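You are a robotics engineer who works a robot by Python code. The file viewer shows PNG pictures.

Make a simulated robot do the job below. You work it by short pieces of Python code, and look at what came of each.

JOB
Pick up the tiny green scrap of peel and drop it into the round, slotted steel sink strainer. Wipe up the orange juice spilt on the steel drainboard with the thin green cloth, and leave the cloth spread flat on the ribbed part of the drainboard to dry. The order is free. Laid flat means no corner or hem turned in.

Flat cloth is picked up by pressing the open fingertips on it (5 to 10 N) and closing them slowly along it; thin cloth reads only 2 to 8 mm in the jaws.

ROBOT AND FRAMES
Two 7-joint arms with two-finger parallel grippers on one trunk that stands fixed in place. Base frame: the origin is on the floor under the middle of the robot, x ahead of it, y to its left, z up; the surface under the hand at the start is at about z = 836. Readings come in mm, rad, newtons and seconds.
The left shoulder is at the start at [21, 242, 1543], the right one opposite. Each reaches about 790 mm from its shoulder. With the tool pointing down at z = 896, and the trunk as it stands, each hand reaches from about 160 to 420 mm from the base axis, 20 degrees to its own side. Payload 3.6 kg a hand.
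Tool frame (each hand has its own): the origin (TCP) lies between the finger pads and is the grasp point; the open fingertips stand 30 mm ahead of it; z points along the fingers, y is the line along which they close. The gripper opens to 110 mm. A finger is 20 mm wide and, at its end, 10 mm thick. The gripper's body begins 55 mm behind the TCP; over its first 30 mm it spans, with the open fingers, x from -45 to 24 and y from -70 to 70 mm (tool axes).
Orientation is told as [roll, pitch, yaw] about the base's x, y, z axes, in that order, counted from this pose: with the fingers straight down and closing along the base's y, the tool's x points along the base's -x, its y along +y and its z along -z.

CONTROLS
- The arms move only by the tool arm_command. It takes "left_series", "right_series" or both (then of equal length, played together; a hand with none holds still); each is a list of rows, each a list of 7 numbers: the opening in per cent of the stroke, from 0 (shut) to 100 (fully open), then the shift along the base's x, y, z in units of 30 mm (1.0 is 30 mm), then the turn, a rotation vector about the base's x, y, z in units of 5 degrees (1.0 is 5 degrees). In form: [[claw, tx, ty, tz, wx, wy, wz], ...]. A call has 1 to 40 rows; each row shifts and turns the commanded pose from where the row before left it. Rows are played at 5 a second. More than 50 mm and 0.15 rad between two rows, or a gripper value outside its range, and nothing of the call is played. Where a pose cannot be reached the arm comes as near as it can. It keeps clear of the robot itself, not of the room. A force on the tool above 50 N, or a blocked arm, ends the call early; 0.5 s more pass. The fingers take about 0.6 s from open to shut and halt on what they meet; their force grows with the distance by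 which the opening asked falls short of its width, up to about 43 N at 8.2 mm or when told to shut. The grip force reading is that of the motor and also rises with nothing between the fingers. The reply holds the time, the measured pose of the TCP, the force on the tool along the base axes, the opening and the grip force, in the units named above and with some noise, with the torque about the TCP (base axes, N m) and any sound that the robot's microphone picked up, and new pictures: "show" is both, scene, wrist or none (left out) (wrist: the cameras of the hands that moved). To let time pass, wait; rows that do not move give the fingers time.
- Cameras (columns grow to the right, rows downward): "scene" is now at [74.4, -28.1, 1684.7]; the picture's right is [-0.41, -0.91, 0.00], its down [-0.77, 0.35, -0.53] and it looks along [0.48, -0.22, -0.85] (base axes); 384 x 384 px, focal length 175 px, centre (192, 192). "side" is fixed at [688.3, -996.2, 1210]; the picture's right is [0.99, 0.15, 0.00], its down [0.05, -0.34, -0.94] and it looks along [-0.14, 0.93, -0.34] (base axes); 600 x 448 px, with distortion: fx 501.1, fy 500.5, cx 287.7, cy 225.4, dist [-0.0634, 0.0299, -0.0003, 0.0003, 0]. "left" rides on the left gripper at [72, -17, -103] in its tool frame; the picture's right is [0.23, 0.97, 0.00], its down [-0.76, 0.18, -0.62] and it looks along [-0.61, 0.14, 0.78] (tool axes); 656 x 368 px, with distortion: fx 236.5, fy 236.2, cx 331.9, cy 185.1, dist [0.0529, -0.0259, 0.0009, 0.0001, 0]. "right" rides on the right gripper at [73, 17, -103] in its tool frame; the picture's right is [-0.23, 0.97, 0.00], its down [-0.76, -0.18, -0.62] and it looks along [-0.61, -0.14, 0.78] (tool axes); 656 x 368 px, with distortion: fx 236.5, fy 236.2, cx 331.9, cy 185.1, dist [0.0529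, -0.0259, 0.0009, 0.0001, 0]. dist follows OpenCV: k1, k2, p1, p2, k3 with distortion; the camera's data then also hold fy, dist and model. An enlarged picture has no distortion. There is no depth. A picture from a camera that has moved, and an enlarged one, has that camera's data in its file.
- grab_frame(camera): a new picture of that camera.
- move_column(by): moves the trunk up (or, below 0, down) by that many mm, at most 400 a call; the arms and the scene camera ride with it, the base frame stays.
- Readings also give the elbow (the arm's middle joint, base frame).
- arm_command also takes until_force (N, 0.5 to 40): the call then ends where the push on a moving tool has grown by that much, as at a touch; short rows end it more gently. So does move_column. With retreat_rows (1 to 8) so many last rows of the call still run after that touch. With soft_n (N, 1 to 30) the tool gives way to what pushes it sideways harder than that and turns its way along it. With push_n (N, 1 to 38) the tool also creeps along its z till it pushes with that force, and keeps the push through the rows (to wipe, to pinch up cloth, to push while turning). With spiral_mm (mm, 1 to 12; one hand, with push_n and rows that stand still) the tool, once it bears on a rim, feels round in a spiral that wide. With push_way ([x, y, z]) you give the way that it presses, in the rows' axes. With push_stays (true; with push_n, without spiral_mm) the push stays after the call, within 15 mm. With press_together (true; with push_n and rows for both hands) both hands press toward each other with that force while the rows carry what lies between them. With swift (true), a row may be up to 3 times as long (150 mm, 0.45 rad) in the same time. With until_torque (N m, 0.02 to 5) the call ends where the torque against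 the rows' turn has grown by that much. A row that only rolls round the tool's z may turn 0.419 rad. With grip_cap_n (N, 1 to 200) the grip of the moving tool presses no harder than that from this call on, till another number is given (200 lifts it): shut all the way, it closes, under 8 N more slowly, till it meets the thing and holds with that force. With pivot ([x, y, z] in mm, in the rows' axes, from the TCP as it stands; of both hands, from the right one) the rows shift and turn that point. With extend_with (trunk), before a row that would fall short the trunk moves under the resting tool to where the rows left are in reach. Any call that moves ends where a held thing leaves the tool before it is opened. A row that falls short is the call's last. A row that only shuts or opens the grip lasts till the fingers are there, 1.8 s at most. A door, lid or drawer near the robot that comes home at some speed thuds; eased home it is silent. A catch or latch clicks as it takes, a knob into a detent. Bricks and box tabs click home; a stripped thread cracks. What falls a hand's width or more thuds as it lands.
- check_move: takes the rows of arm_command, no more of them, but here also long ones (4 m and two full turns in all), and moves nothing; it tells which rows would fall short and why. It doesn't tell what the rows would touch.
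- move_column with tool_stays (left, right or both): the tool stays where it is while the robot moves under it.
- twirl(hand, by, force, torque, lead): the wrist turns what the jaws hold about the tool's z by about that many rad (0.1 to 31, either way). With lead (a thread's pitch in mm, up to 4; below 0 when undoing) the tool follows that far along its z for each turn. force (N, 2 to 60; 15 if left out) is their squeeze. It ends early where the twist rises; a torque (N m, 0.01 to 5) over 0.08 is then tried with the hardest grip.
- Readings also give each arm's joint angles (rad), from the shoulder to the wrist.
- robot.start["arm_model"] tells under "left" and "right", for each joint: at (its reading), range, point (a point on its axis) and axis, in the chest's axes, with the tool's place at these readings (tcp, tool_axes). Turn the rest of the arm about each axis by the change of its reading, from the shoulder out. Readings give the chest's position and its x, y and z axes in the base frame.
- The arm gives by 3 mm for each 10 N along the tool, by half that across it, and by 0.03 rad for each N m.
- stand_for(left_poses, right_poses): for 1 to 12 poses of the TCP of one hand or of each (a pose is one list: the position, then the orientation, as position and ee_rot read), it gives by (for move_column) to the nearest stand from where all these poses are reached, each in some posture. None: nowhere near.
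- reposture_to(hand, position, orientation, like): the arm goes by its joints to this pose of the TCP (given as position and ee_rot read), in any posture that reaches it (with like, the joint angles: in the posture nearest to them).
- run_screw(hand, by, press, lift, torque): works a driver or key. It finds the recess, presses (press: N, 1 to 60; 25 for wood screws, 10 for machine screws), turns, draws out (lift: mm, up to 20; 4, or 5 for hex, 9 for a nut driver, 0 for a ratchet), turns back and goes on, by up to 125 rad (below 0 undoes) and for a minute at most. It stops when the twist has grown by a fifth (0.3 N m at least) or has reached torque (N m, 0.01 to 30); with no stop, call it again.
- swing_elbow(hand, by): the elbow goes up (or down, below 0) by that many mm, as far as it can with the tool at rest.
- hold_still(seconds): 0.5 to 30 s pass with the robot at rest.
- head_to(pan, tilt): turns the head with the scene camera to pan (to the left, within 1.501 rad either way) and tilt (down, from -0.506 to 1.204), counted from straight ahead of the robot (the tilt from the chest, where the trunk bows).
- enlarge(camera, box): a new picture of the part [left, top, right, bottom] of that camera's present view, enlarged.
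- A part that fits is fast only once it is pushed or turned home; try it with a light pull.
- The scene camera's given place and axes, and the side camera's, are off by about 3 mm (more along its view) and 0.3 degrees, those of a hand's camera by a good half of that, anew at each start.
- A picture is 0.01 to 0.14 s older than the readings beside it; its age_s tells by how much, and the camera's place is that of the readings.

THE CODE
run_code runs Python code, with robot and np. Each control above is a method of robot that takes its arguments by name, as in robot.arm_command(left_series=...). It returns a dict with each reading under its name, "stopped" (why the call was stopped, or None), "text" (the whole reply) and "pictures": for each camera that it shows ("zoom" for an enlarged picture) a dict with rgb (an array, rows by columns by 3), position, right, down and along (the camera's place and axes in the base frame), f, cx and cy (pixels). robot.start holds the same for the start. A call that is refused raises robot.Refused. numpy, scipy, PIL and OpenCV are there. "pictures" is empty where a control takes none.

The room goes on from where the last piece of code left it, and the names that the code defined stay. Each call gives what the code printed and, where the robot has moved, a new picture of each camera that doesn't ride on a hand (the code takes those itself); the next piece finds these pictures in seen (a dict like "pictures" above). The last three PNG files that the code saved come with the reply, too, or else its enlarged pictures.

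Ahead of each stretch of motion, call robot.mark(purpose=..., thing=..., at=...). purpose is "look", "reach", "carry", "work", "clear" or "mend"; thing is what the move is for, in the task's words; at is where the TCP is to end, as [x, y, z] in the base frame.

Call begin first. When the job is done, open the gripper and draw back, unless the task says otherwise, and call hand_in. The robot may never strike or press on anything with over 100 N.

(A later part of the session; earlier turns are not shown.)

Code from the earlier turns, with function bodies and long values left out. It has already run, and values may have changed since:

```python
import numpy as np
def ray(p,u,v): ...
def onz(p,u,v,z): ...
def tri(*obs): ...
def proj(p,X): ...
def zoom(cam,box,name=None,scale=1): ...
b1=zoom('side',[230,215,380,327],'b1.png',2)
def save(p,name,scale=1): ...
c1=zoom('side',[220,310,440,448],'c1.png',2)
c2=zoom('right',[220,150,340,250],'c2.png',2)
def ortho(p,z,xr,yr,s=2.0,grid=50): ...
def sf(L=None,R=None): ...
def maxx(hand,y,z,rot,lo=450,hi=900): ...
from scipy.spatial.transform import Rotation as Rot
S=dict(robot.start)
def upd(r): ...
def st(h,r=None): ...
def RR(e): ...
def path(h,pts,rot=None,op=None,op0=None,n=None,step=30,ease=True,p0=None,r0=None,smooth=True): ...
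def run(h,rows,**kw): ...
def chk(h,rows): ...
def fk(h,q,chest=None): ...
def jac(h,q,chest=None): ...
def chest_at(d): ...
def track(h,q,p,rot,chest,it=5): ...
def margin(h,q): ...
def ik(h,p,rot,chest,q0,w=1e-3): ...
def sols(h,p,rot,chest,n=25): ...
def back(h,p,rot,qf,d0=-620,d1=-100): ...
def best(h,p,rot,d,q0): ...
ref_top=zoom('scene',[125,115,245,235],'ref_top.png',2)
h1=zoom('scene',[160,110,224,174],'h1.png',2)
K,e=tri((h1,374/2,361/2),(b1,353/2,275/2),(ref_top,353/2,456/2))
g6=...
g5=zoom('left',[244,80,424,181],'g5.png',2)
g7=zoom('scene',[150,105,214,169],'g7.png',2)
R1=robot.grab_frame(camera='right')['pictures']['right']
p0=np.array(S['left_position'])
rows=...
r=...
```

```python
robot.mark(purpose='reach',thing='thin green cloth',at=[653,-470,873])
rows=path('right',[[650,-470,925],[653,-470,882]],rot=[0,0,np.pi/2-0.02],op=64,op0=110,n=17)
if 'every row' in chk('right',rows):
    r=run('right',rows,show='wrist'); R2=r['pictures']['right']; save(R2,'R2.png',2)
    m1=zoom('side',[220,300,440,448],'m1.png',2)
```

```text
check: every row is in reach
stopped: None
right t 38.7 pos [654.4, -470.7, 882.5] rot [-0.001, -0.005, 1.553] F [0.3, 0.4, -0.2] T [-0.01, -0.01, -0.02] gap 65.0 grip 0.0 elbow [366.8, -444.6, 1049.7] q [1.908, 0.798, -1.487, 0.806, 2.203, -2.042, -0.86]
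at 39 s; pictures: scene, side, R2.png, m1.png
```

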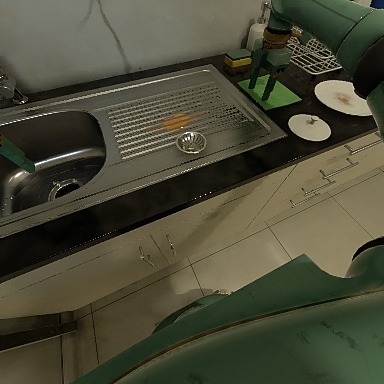

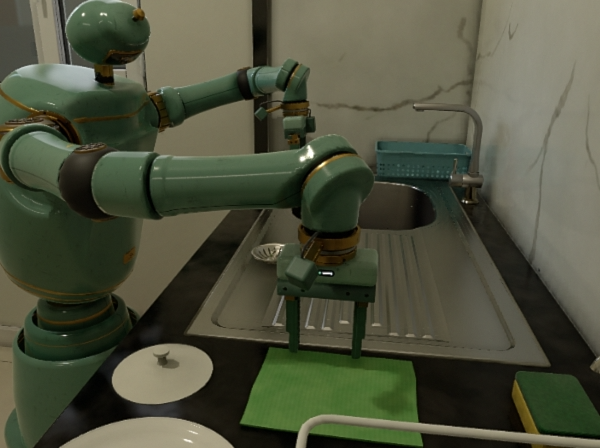

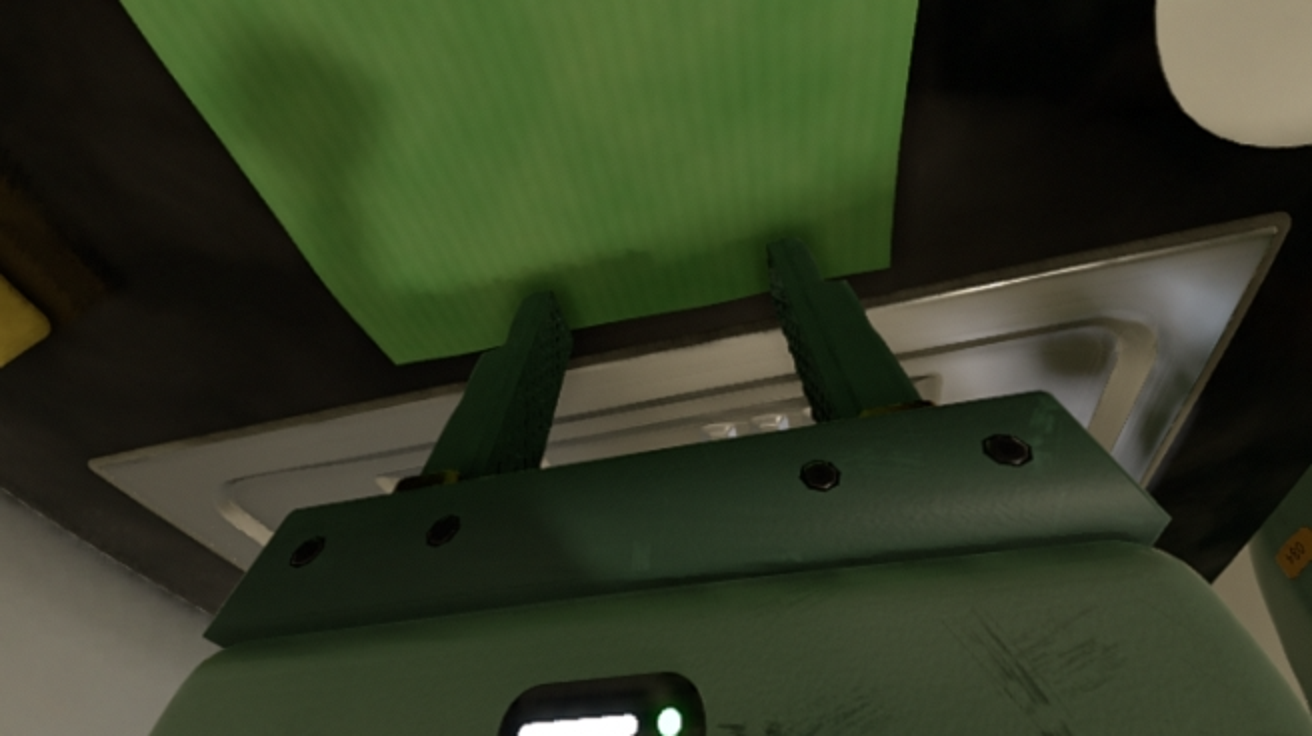

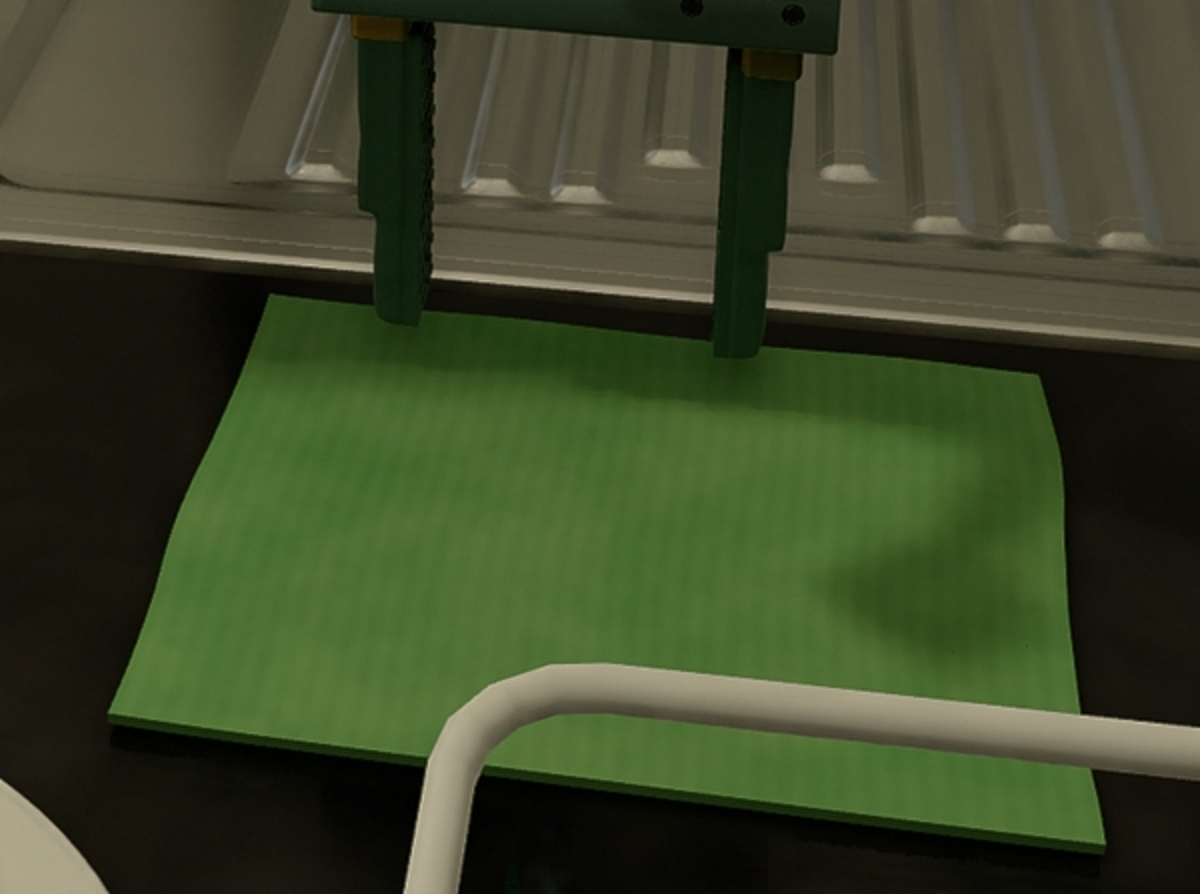

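```python
print(onz(R2,890/2,267/2,844).round(1),onz(R2,399/2,365/2,844).round(1),onz(R2,670/2,311/2,844).round(1))
o=64/1.1
rows=[[o,-0.5/30,0,-3/30,0,0,0],[o,-0.5/30,0,-2/30,0,0,0]]+[[o,0,0,0,0,0,0]]*4
r=run('right',rows,push_n=7); print(r['text'])
```

```text
[ 582.7 -457.5  844. ] [ 760.6 -460.6  844. ] [ 655.8 -459.   844. ]
stopped: None
right t 40.2 pos [653.4, -469.5, 872.9] rot [-0.004, -0.005, 1.553] F [0.0, -0.3, 7.4] T [0.0, 0.02, 0.03] gap 64.0 grip 0.0 elbow [364.5, -448.1, 1043.3] q [1.883, 0.806, -1.482, 0.822, 2.183, -2.011, -0.869]
clock: 40.2
left_position: [528.4, 221.1, 946.1]
left_ee_rot: [-0.005, -0.099, 0.001]
left_ft_force: [-1.2, 0.8, -0.5]
left_mean force: [-0.12, -0.17, -0.03]
left_torque: [0.02, 0.01, 0.01]
left_finger_gap: 109.8
left_grasp_force: 0.0
left_joint angles: [2.166, 0.852, -1.628, 1.906, 2.361, -1.962, 1.696]
left_elbow: [345.7, 458.8, 1102.5]
right_position: [653.4, -469.5, 872.9]
right_ee_rot: [-0.004, -0.005, 1.553]
right_ft_force: [0.0, -0.3, 7.4]
right_mean force: [-0.2, -0.31, 6.08]
right_torque: [0.0, 0.02, 0.03]
right_finger_gap: 64.0
right_grasp_force: 0.0
right_joint angles: [1.883, 0.806, -1.482, 0.822, 2.183, -2.011, -0.869]
right_elbow: [364.5, -448.1, 1043.3]
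right joints allow a turn about the tool's z of: [4.014, -2.269]
trunk travel left (down, up): [-158.0, 605.0]
chest position: [108.5, -0.2, 1046.3]
chest axes: [[0.9536, -0.0001, -0.3011], [0.0, 1.0, -0.0004], [0.3011, 0.0004, 0.9536]]
head pan, tilt: [-0.422, 1.014]
at 40 s; pictures: scene, side
```

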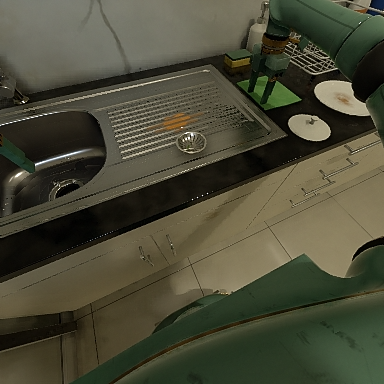

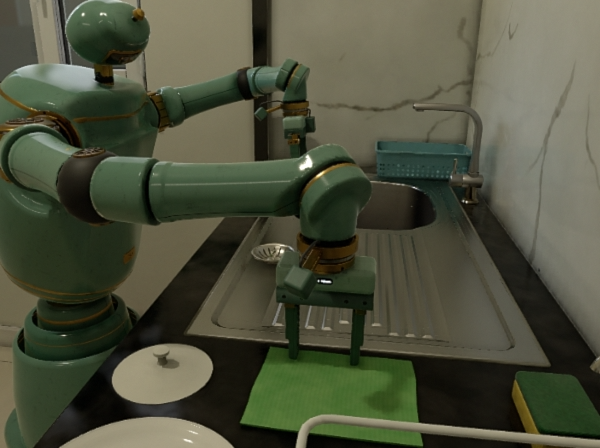

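```python
rows=[[float(x),0,0,0,0,0,0] for x in np.linspace(64/1.1,0,13)[1:]]+[[0,0,0,0,0,0,0]]
r=run('right',rows,push_n=7,show='wrist')
R2=r['pictures']['right']; save(R2,'R2.png',2)
m1=zoom('side',[220,300,440,448],'m1.png',2)
k1=zoom('scene',[228,55,308,135],'k1.png',2)
```

```text
stopped: None
right t 50.0 pos [653.4, -469.4, 872.9] rot [-0.003, -0.002, 1.552] F [-0.5, 1.0, 7.8] T [0.0, 0.01, 0.0] gap 6.5 grip 6.0 elbow [364.5, -448.1, 1043.3] q [1.881, 0.808, -1.477, 0.827, 2.178, -2.011, -0.866]
at 50 s; pictures: scene, side, R2.png, m1.png, k1.png
```

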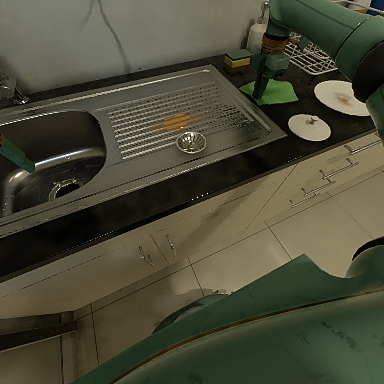

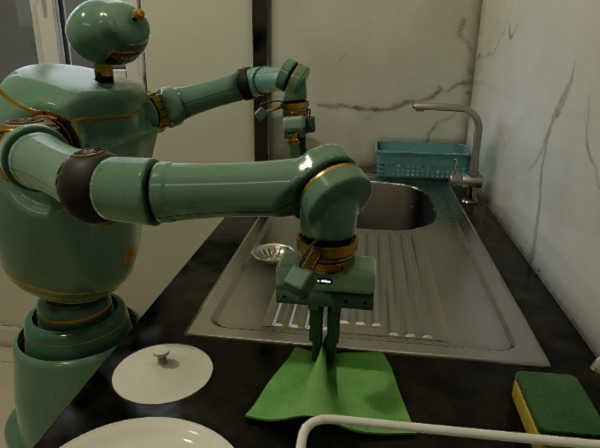

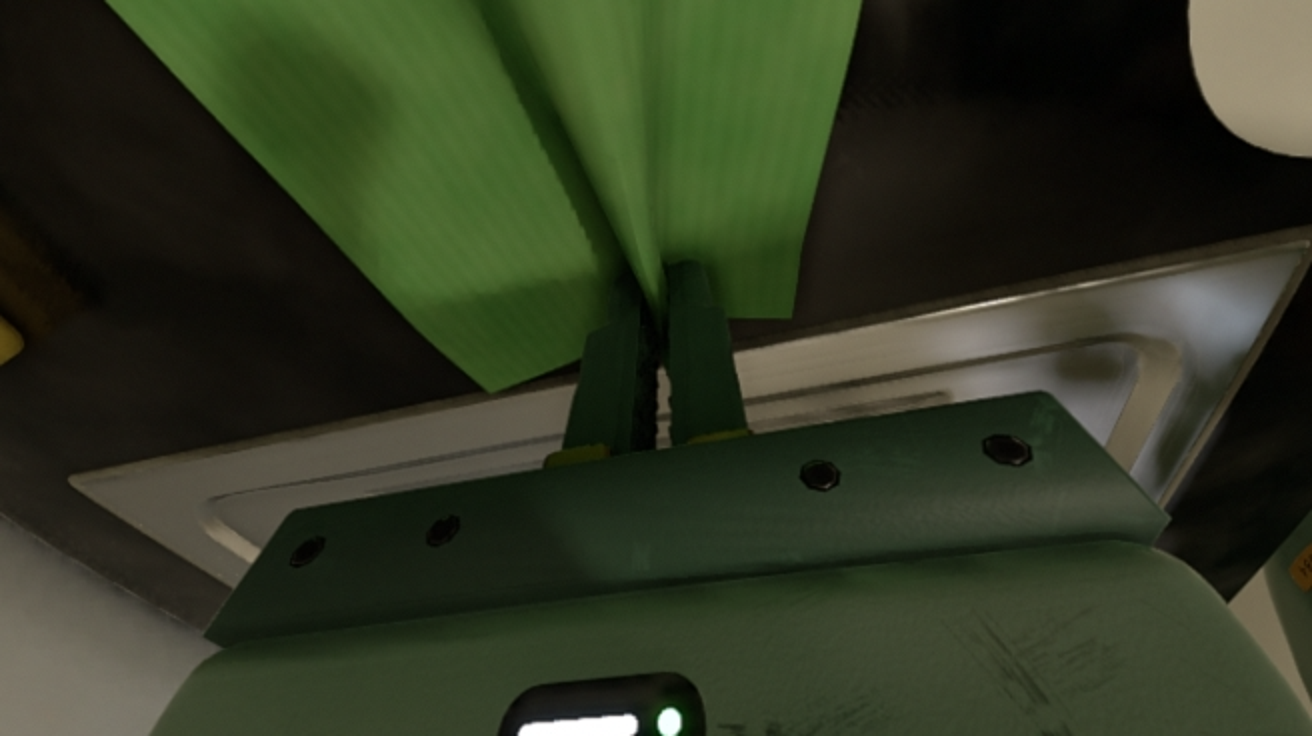

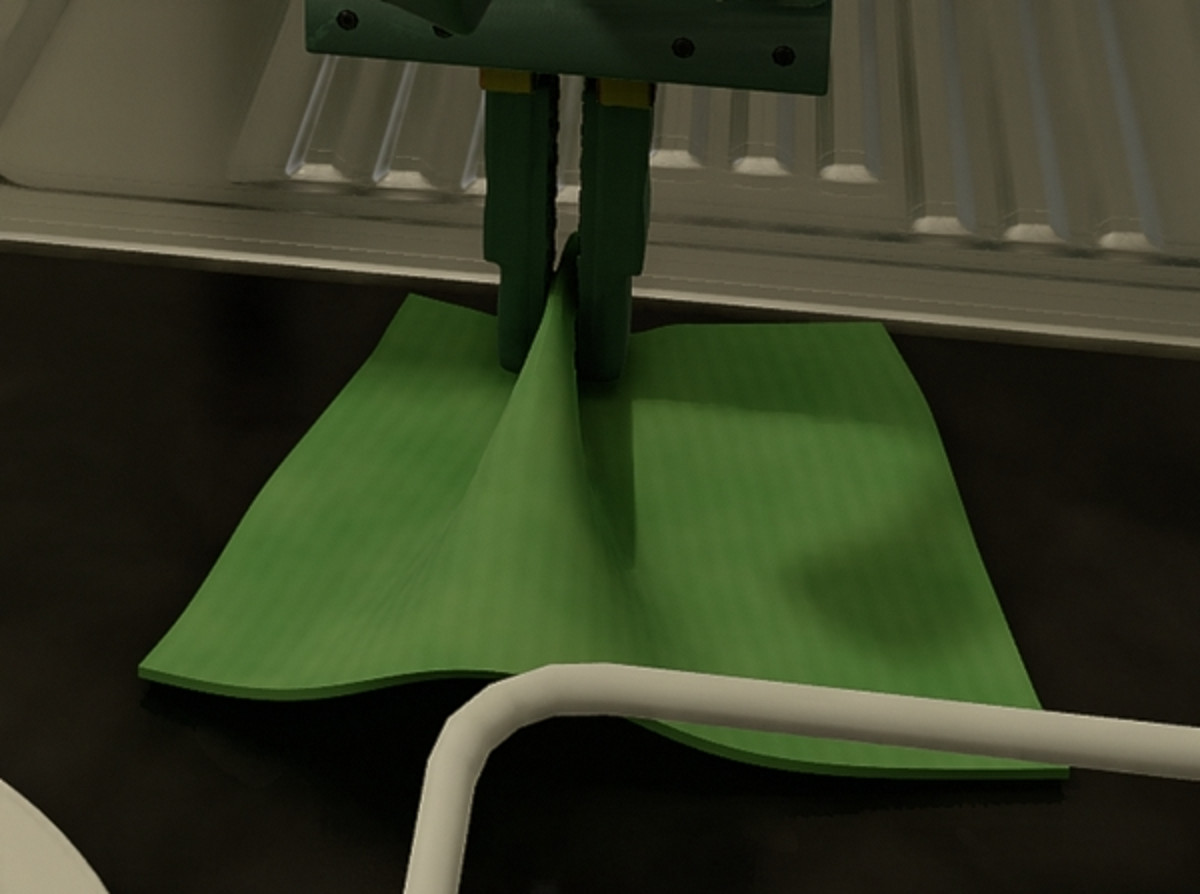

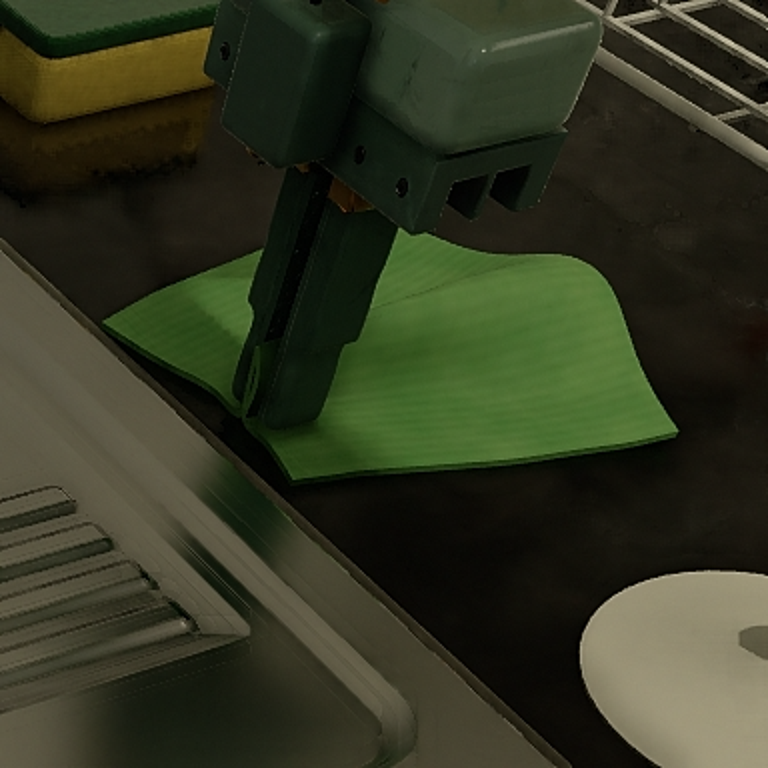

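```python
robot.mark(purpose='carry',thing='thin green cloth',at=[655,-310,875])
rows=[[0,0,0,0,0,0,0]]*2+path('right',[[653,-466,903]],op=0,n=5)
r=run('right',rows,grip_cap_n=30,show='wrist')
R2=r['pictures']['right']; save(R2,'R2.png',2)
m1=zoom('side',[220,280,440,448],'m1.png',2)
k1=zoom('scene',[228,45,308,125],'k1.png',2)
```

```text
stopped: None
right t 52.0 pos [651.5, -465.3, 900.6] rot [-0.003, -0.004, 1.552] F [-0.2, 0.4, -0.5] T [0.04, 0.03, -0.03] gap 4.3 grip 26.5 elbow [363.6, -446.8, 1056.0] q [1.932, 0.803, -1.473, 0.834, 2.222, -2.091, -0.812]
at 52 s; pictures: scene, side, R2.png, m1.png, k1.png
```

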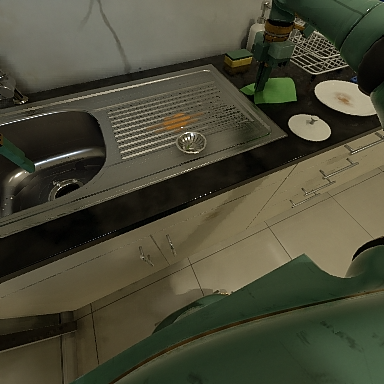

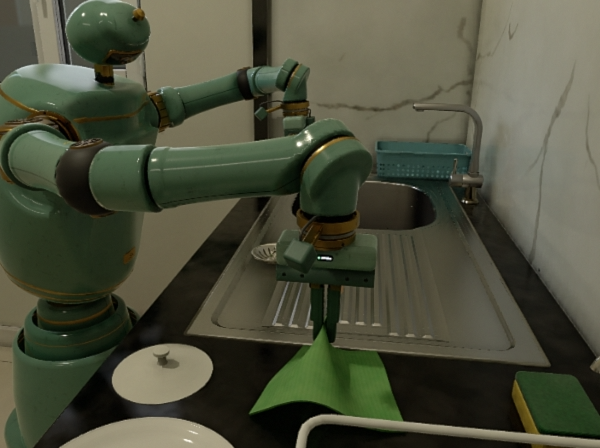

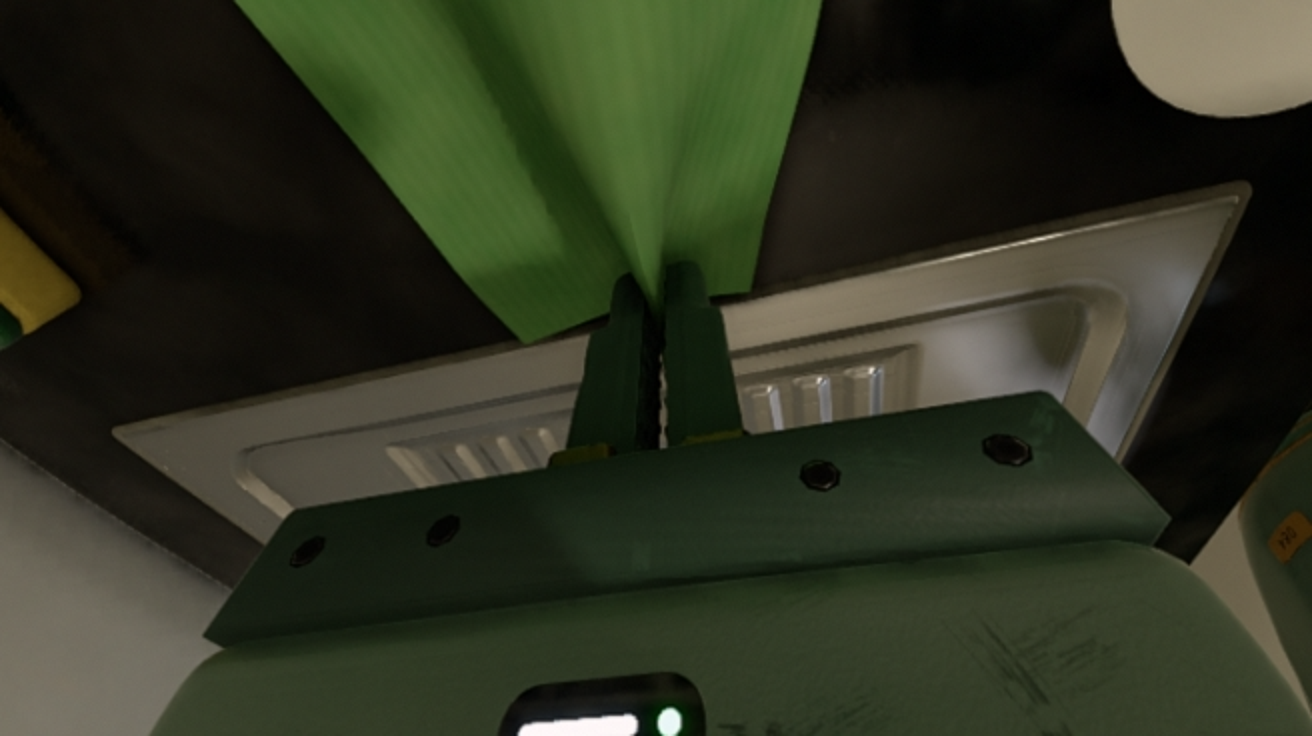

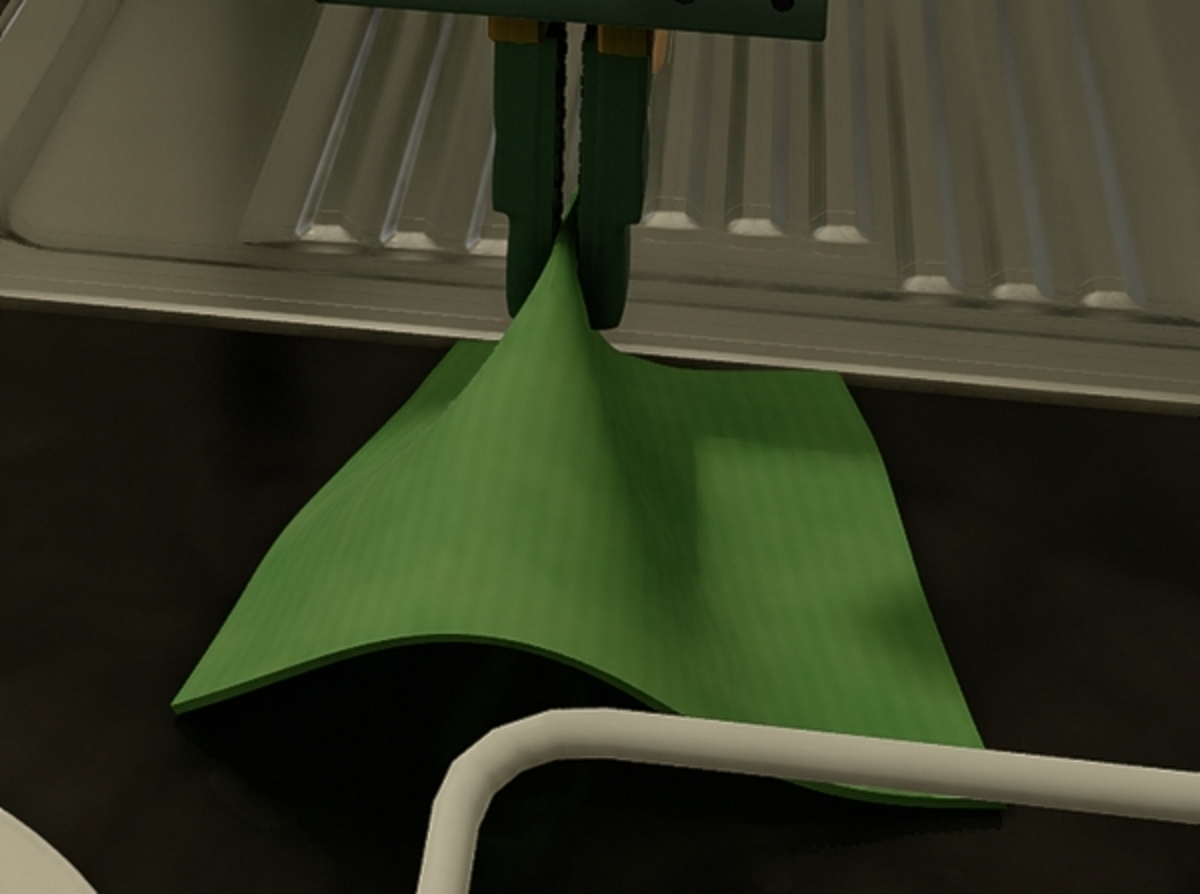

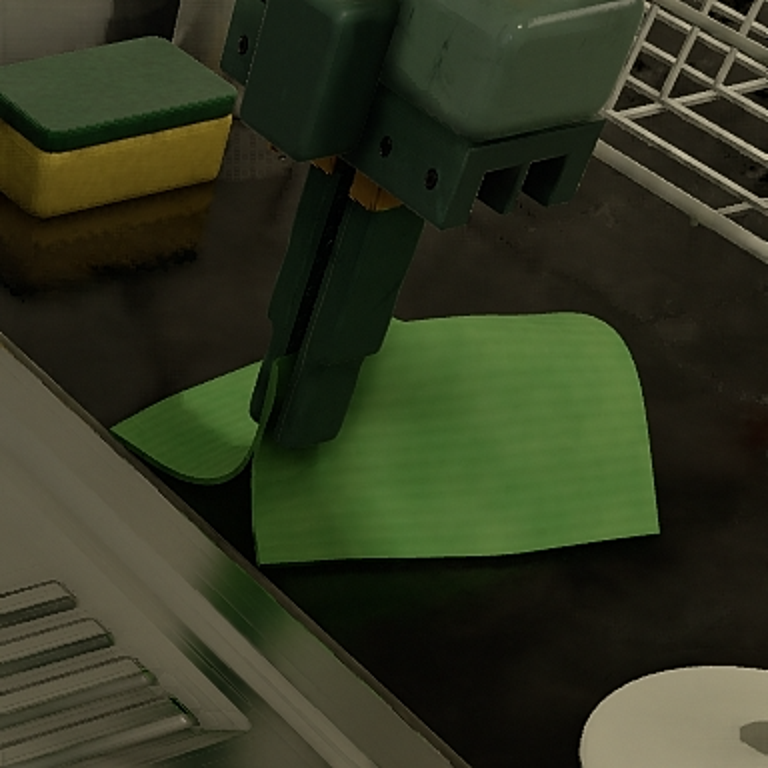

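```python
rows=path('right',[[652,-468,909]],rot=[0.0,0,0],op=0,n=4)
Rt=Rot.from_rotvec([0.17,0,0])*RR(S['right_ee_rot'])
rows=path('right',[[652,-468,909]],rot=Rt.as_euler('xyz'),op=0,n=4)
r=run('right',rows,show='wrist')
R2=r['pictures']['right']; save(R2,'R2.png',2)
m1=zoom('side',[220,280,440,448],'m1.png',2)
k1=zoom('scene',[234,55,298,119],'k1.png',2)
```

```text
stopped: None
right t 53.2 pos [652.8, -467.2, 907.8] rot [0.001, -0.17, 1.552] F [-0.9, -0.2, 0.4] T [0.01, 0.02, 0.02] gap 4.3 grip 26.1 elbow [370.1, -434.1, 1057.9] q [1.929, 0.764, -1.408, 0.648, 2.356, -2.157, -0.897]
at 53 s; pictures: scene, side, R2.png, m1.png, k1.png
```

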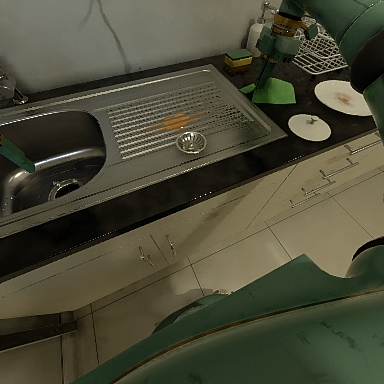

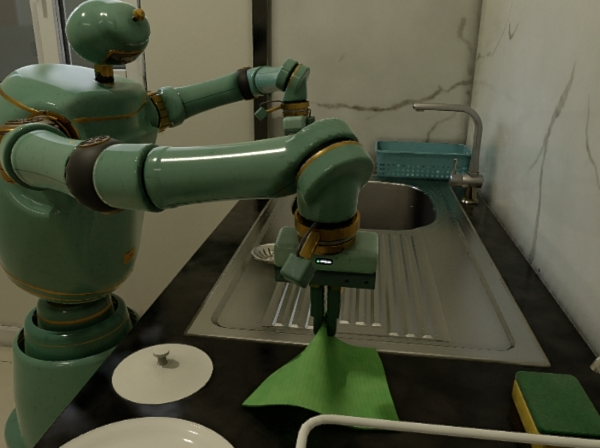

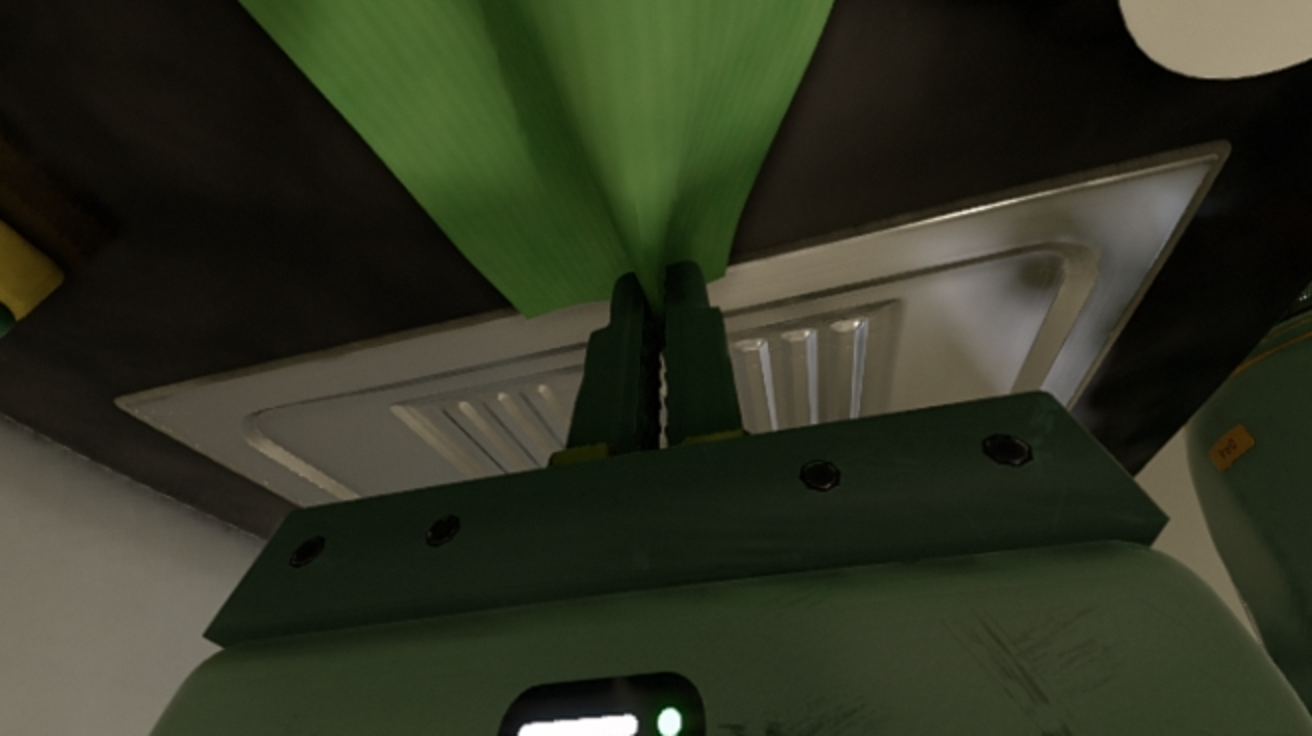

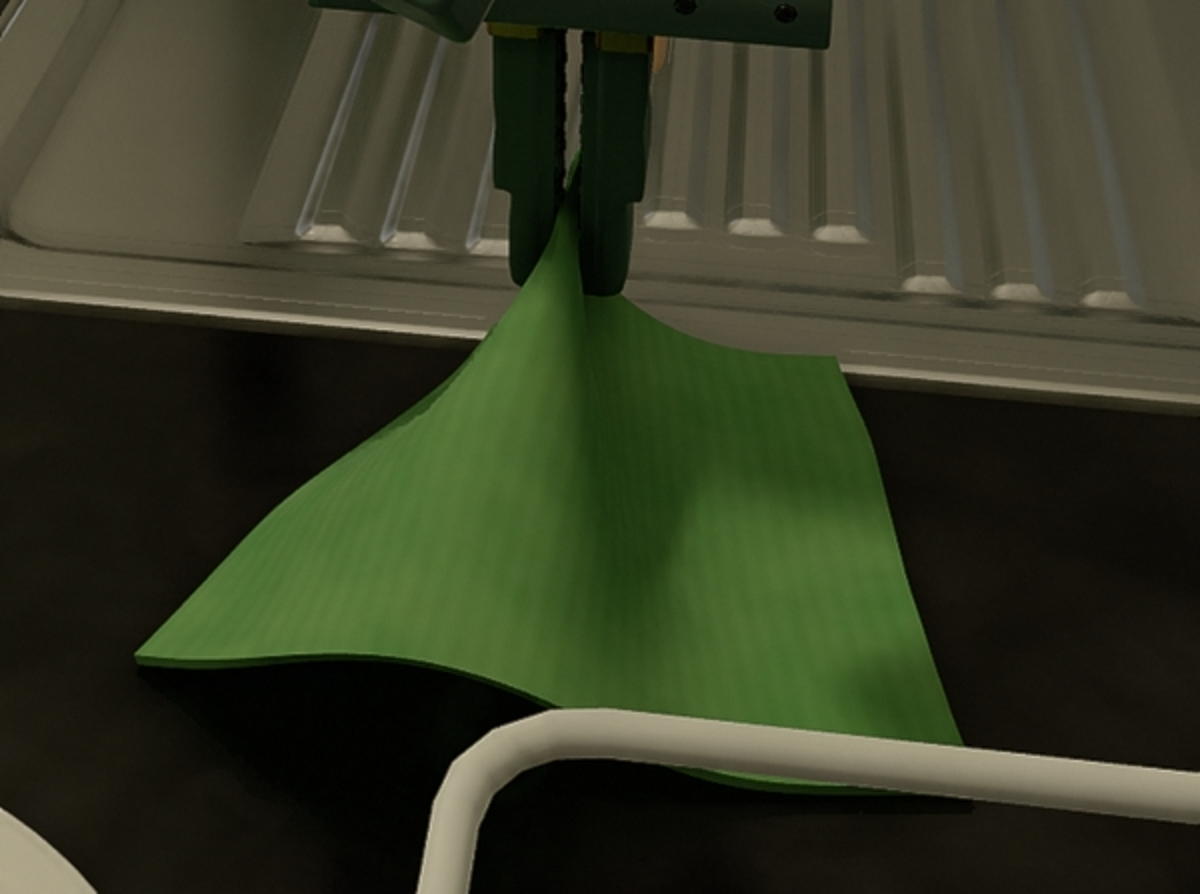

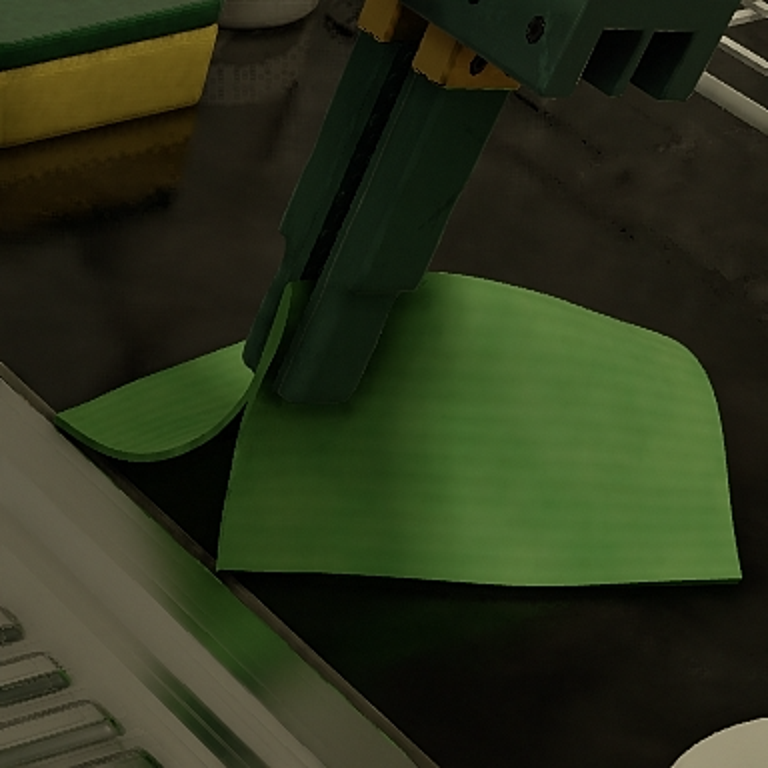

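```python
print('near',tri((R2,725/2,277/2),(k1,218/2,570/2)))
print('far',tri((R2,527/2,317/2),(m1,836/2,356/2),(k1,57/2,414/2)),tri((R2,527/2,317/2),(k1,57/2,414/2)))
print('rear near',tri((m1,135/2,655/2),(k1,741/2,577/2)))
n1=zoom('right',[240,105,400,195],'n1.png',2)
```

```text
near (array([ 635.2, -437.2,  845.7]), [2.3, 2.3])
far (array([ 718.5, -438.8,  845.7]), [2.1, 2.2, 3.7]) (array([ 720.2, -438.8,  845.3]), [2.7, 2.7])
rear near (array([ 574.4, -567.8,  844.7]), [2.7, 2.7])
at 53 s; pictures: n1.png
```

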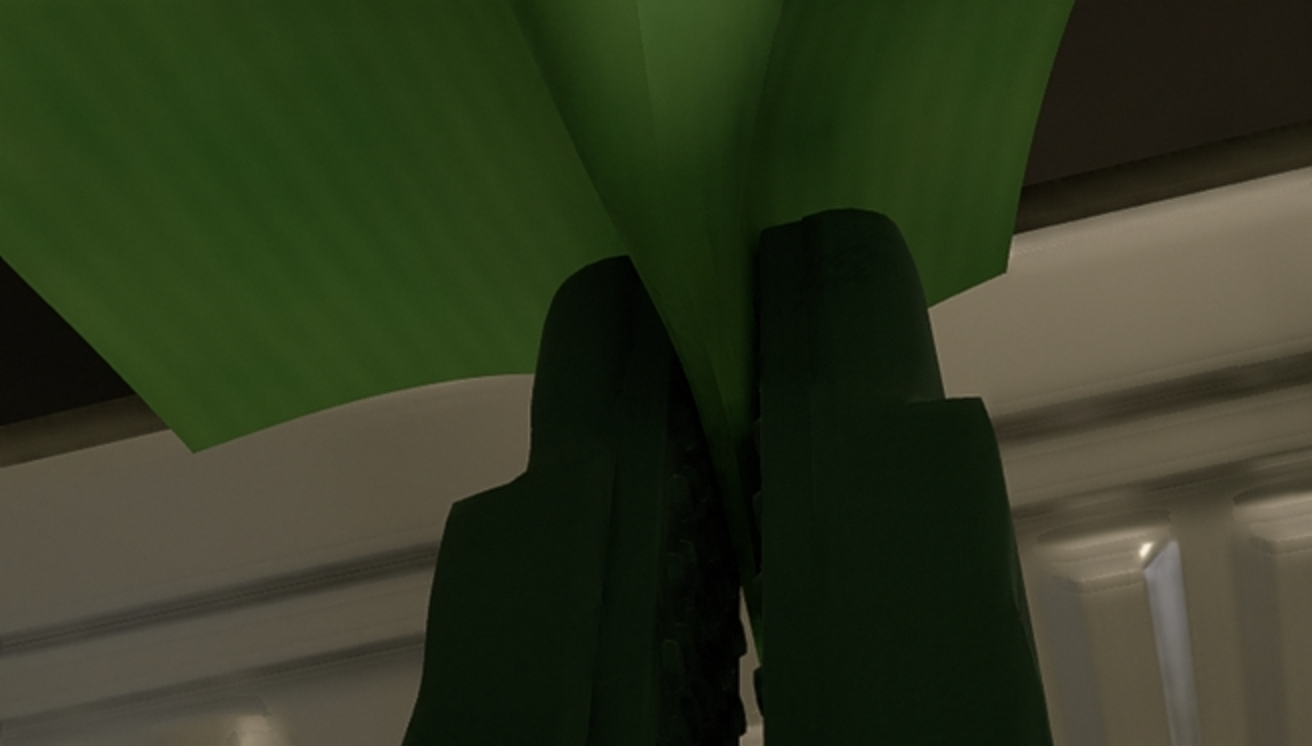

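```python
robot.mark(purpose='carry',thing='thin green cloth',at=[662,-305,872])
p0=np.array(S['right_position'])
W=np.array([p0,[652,-458,908],[651,-442,908],[650,-424,907],[650,-406,906],[650,-388,904],[652,-370,899],[655,-353,892],[658,-337,885],[660,-323,879],[661.5,-312,875],[662,-305,873]])
rv=(RR([0,0,np.pi/2+0.03])*RR(S['right_ee_rot']).inv()).as_rotvec()
w=np.array([0,0,0,0,0,.1,.18,.24,.24,.16,.08])
rows=[[0,*map(float,d/30),*map(float,np.degrees(rv*a)/5)] for d,a in zip(np.diff(W,axis=0),w)]
if 'every row' in chk('right',rows):
    r=run('right',rows,show='wrist')
    R2=r['pictures']['right']; save(R2,'R2.png',2)
    m1=zoom('side',[230,240,450,405],'m1.png',2)
    k1=zoom('scene',[150,60,270,180],'k1.png',2.5)
```

```text
check: every row is in reach
stopped: None
right t 55.9 pos [662.5, -308.2, 874.5] rot [-0.002, 0.001, 1.599] F [0.2, -0.3, 0.8] T [-0.03, 0.02, -0.04] gap 4.3 grip 26.6 elbow [394.6, -410.8, 1047.4] q [1.904, 0.661, -1.531, 1.129, 2.222, -1.993, -0.473]
at 56 s; pictures: scene, side, R2.png, m1.png, k1.png
```

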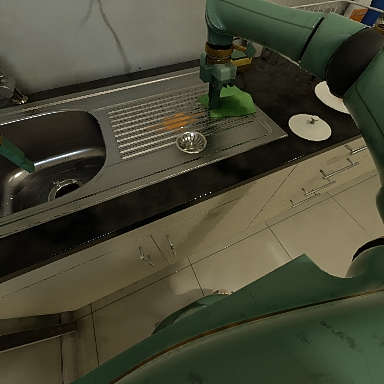

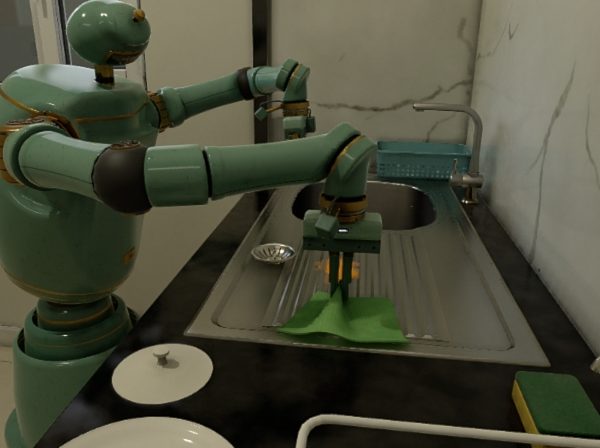

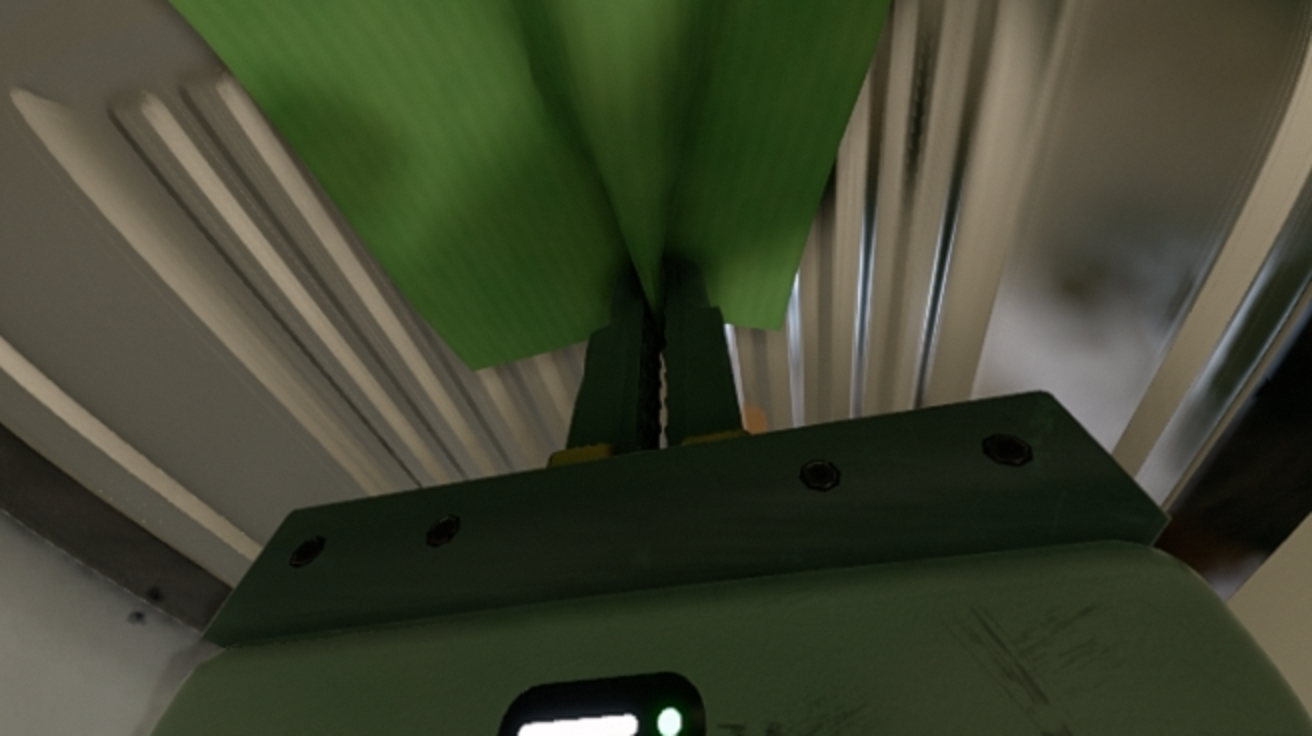

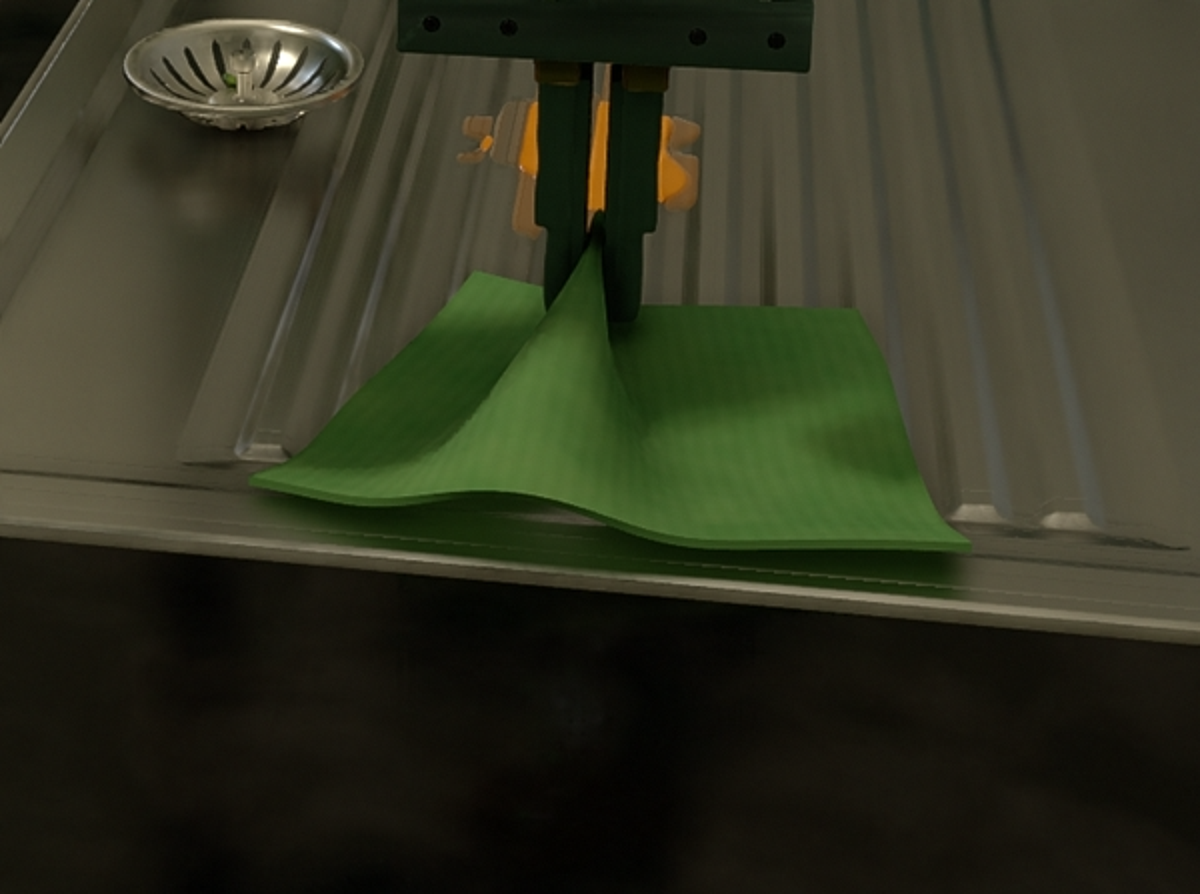

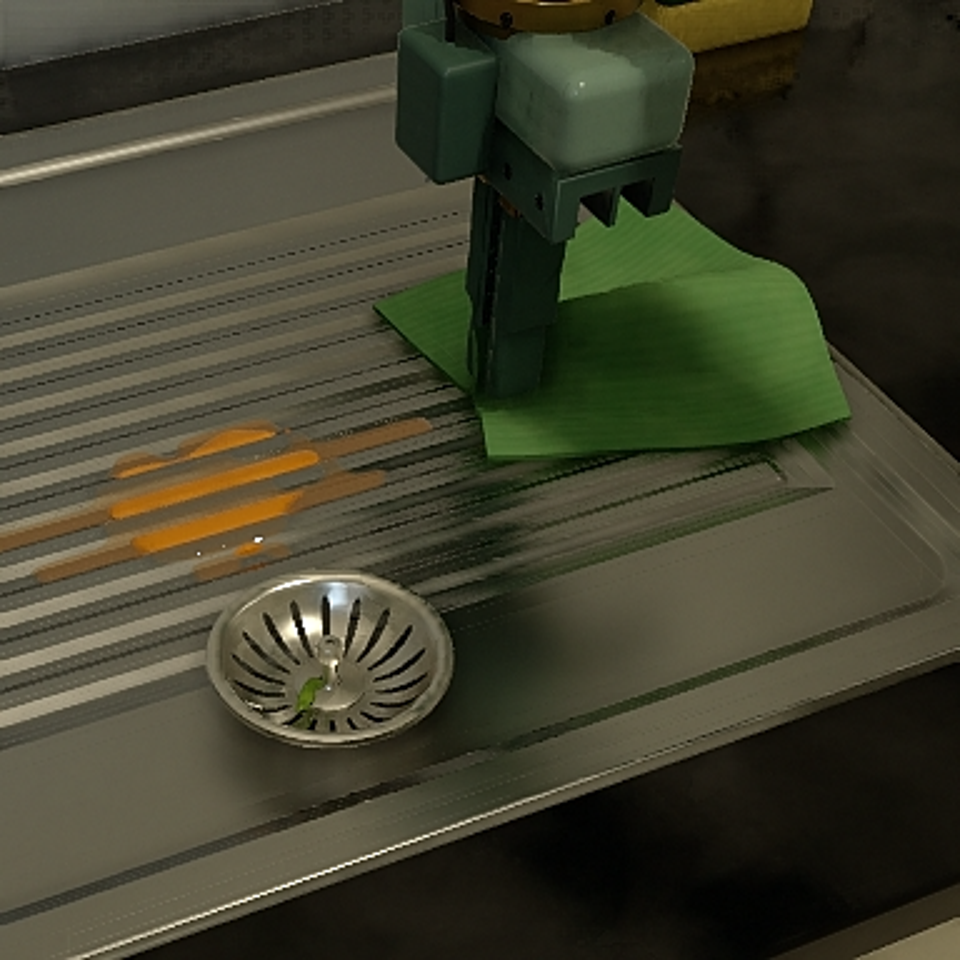

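```python
robot.mark(purpose='work',thing='orange juice',at=[650,-45,867])
rows=[[0,-3/30,3/30,-1.5/30,0,0,0.28]]*4+[[0,0,5/30,0,0,0,0]]*2+[[0,0,8/30,0,0,0,0]]*29+[[0,0,5/30,0,0,0,0],[0,0,2/30,0,0,0,0]]
def look(side=[230,215,450,380],scene=[95,65,235,205]):
    global m1,k1,R2
    R2=robot.grab_frame(camera='right')['pictures']['right']; save(R2,'R2.png',2)
    m1=zoom('side',side,'m1.png',2)
    k1=zoom('scene',scene,'k1.png',2.5)
if 'every row' in chk('right',rows):
    r=run('right',rows,push_n=5); look()
```

```text
check: every row is in reach
stopped: None
right t 63.6 pos [649.9, -46.5, 867.8] rot [0.0, 0.002, 1.697] F [0.3, -1.2, 4.8] T [-0.09, 0.01, -0.1] gap 4.3 grip 26.6 elbow [438.6, -251.0, 1048.7] q [1.906, 0.108, -1.552, 0.974, 2.222, -1.96, -0.19]
at 64 s; pictures: scene, side, R2.png, m1.png, k1.png
```

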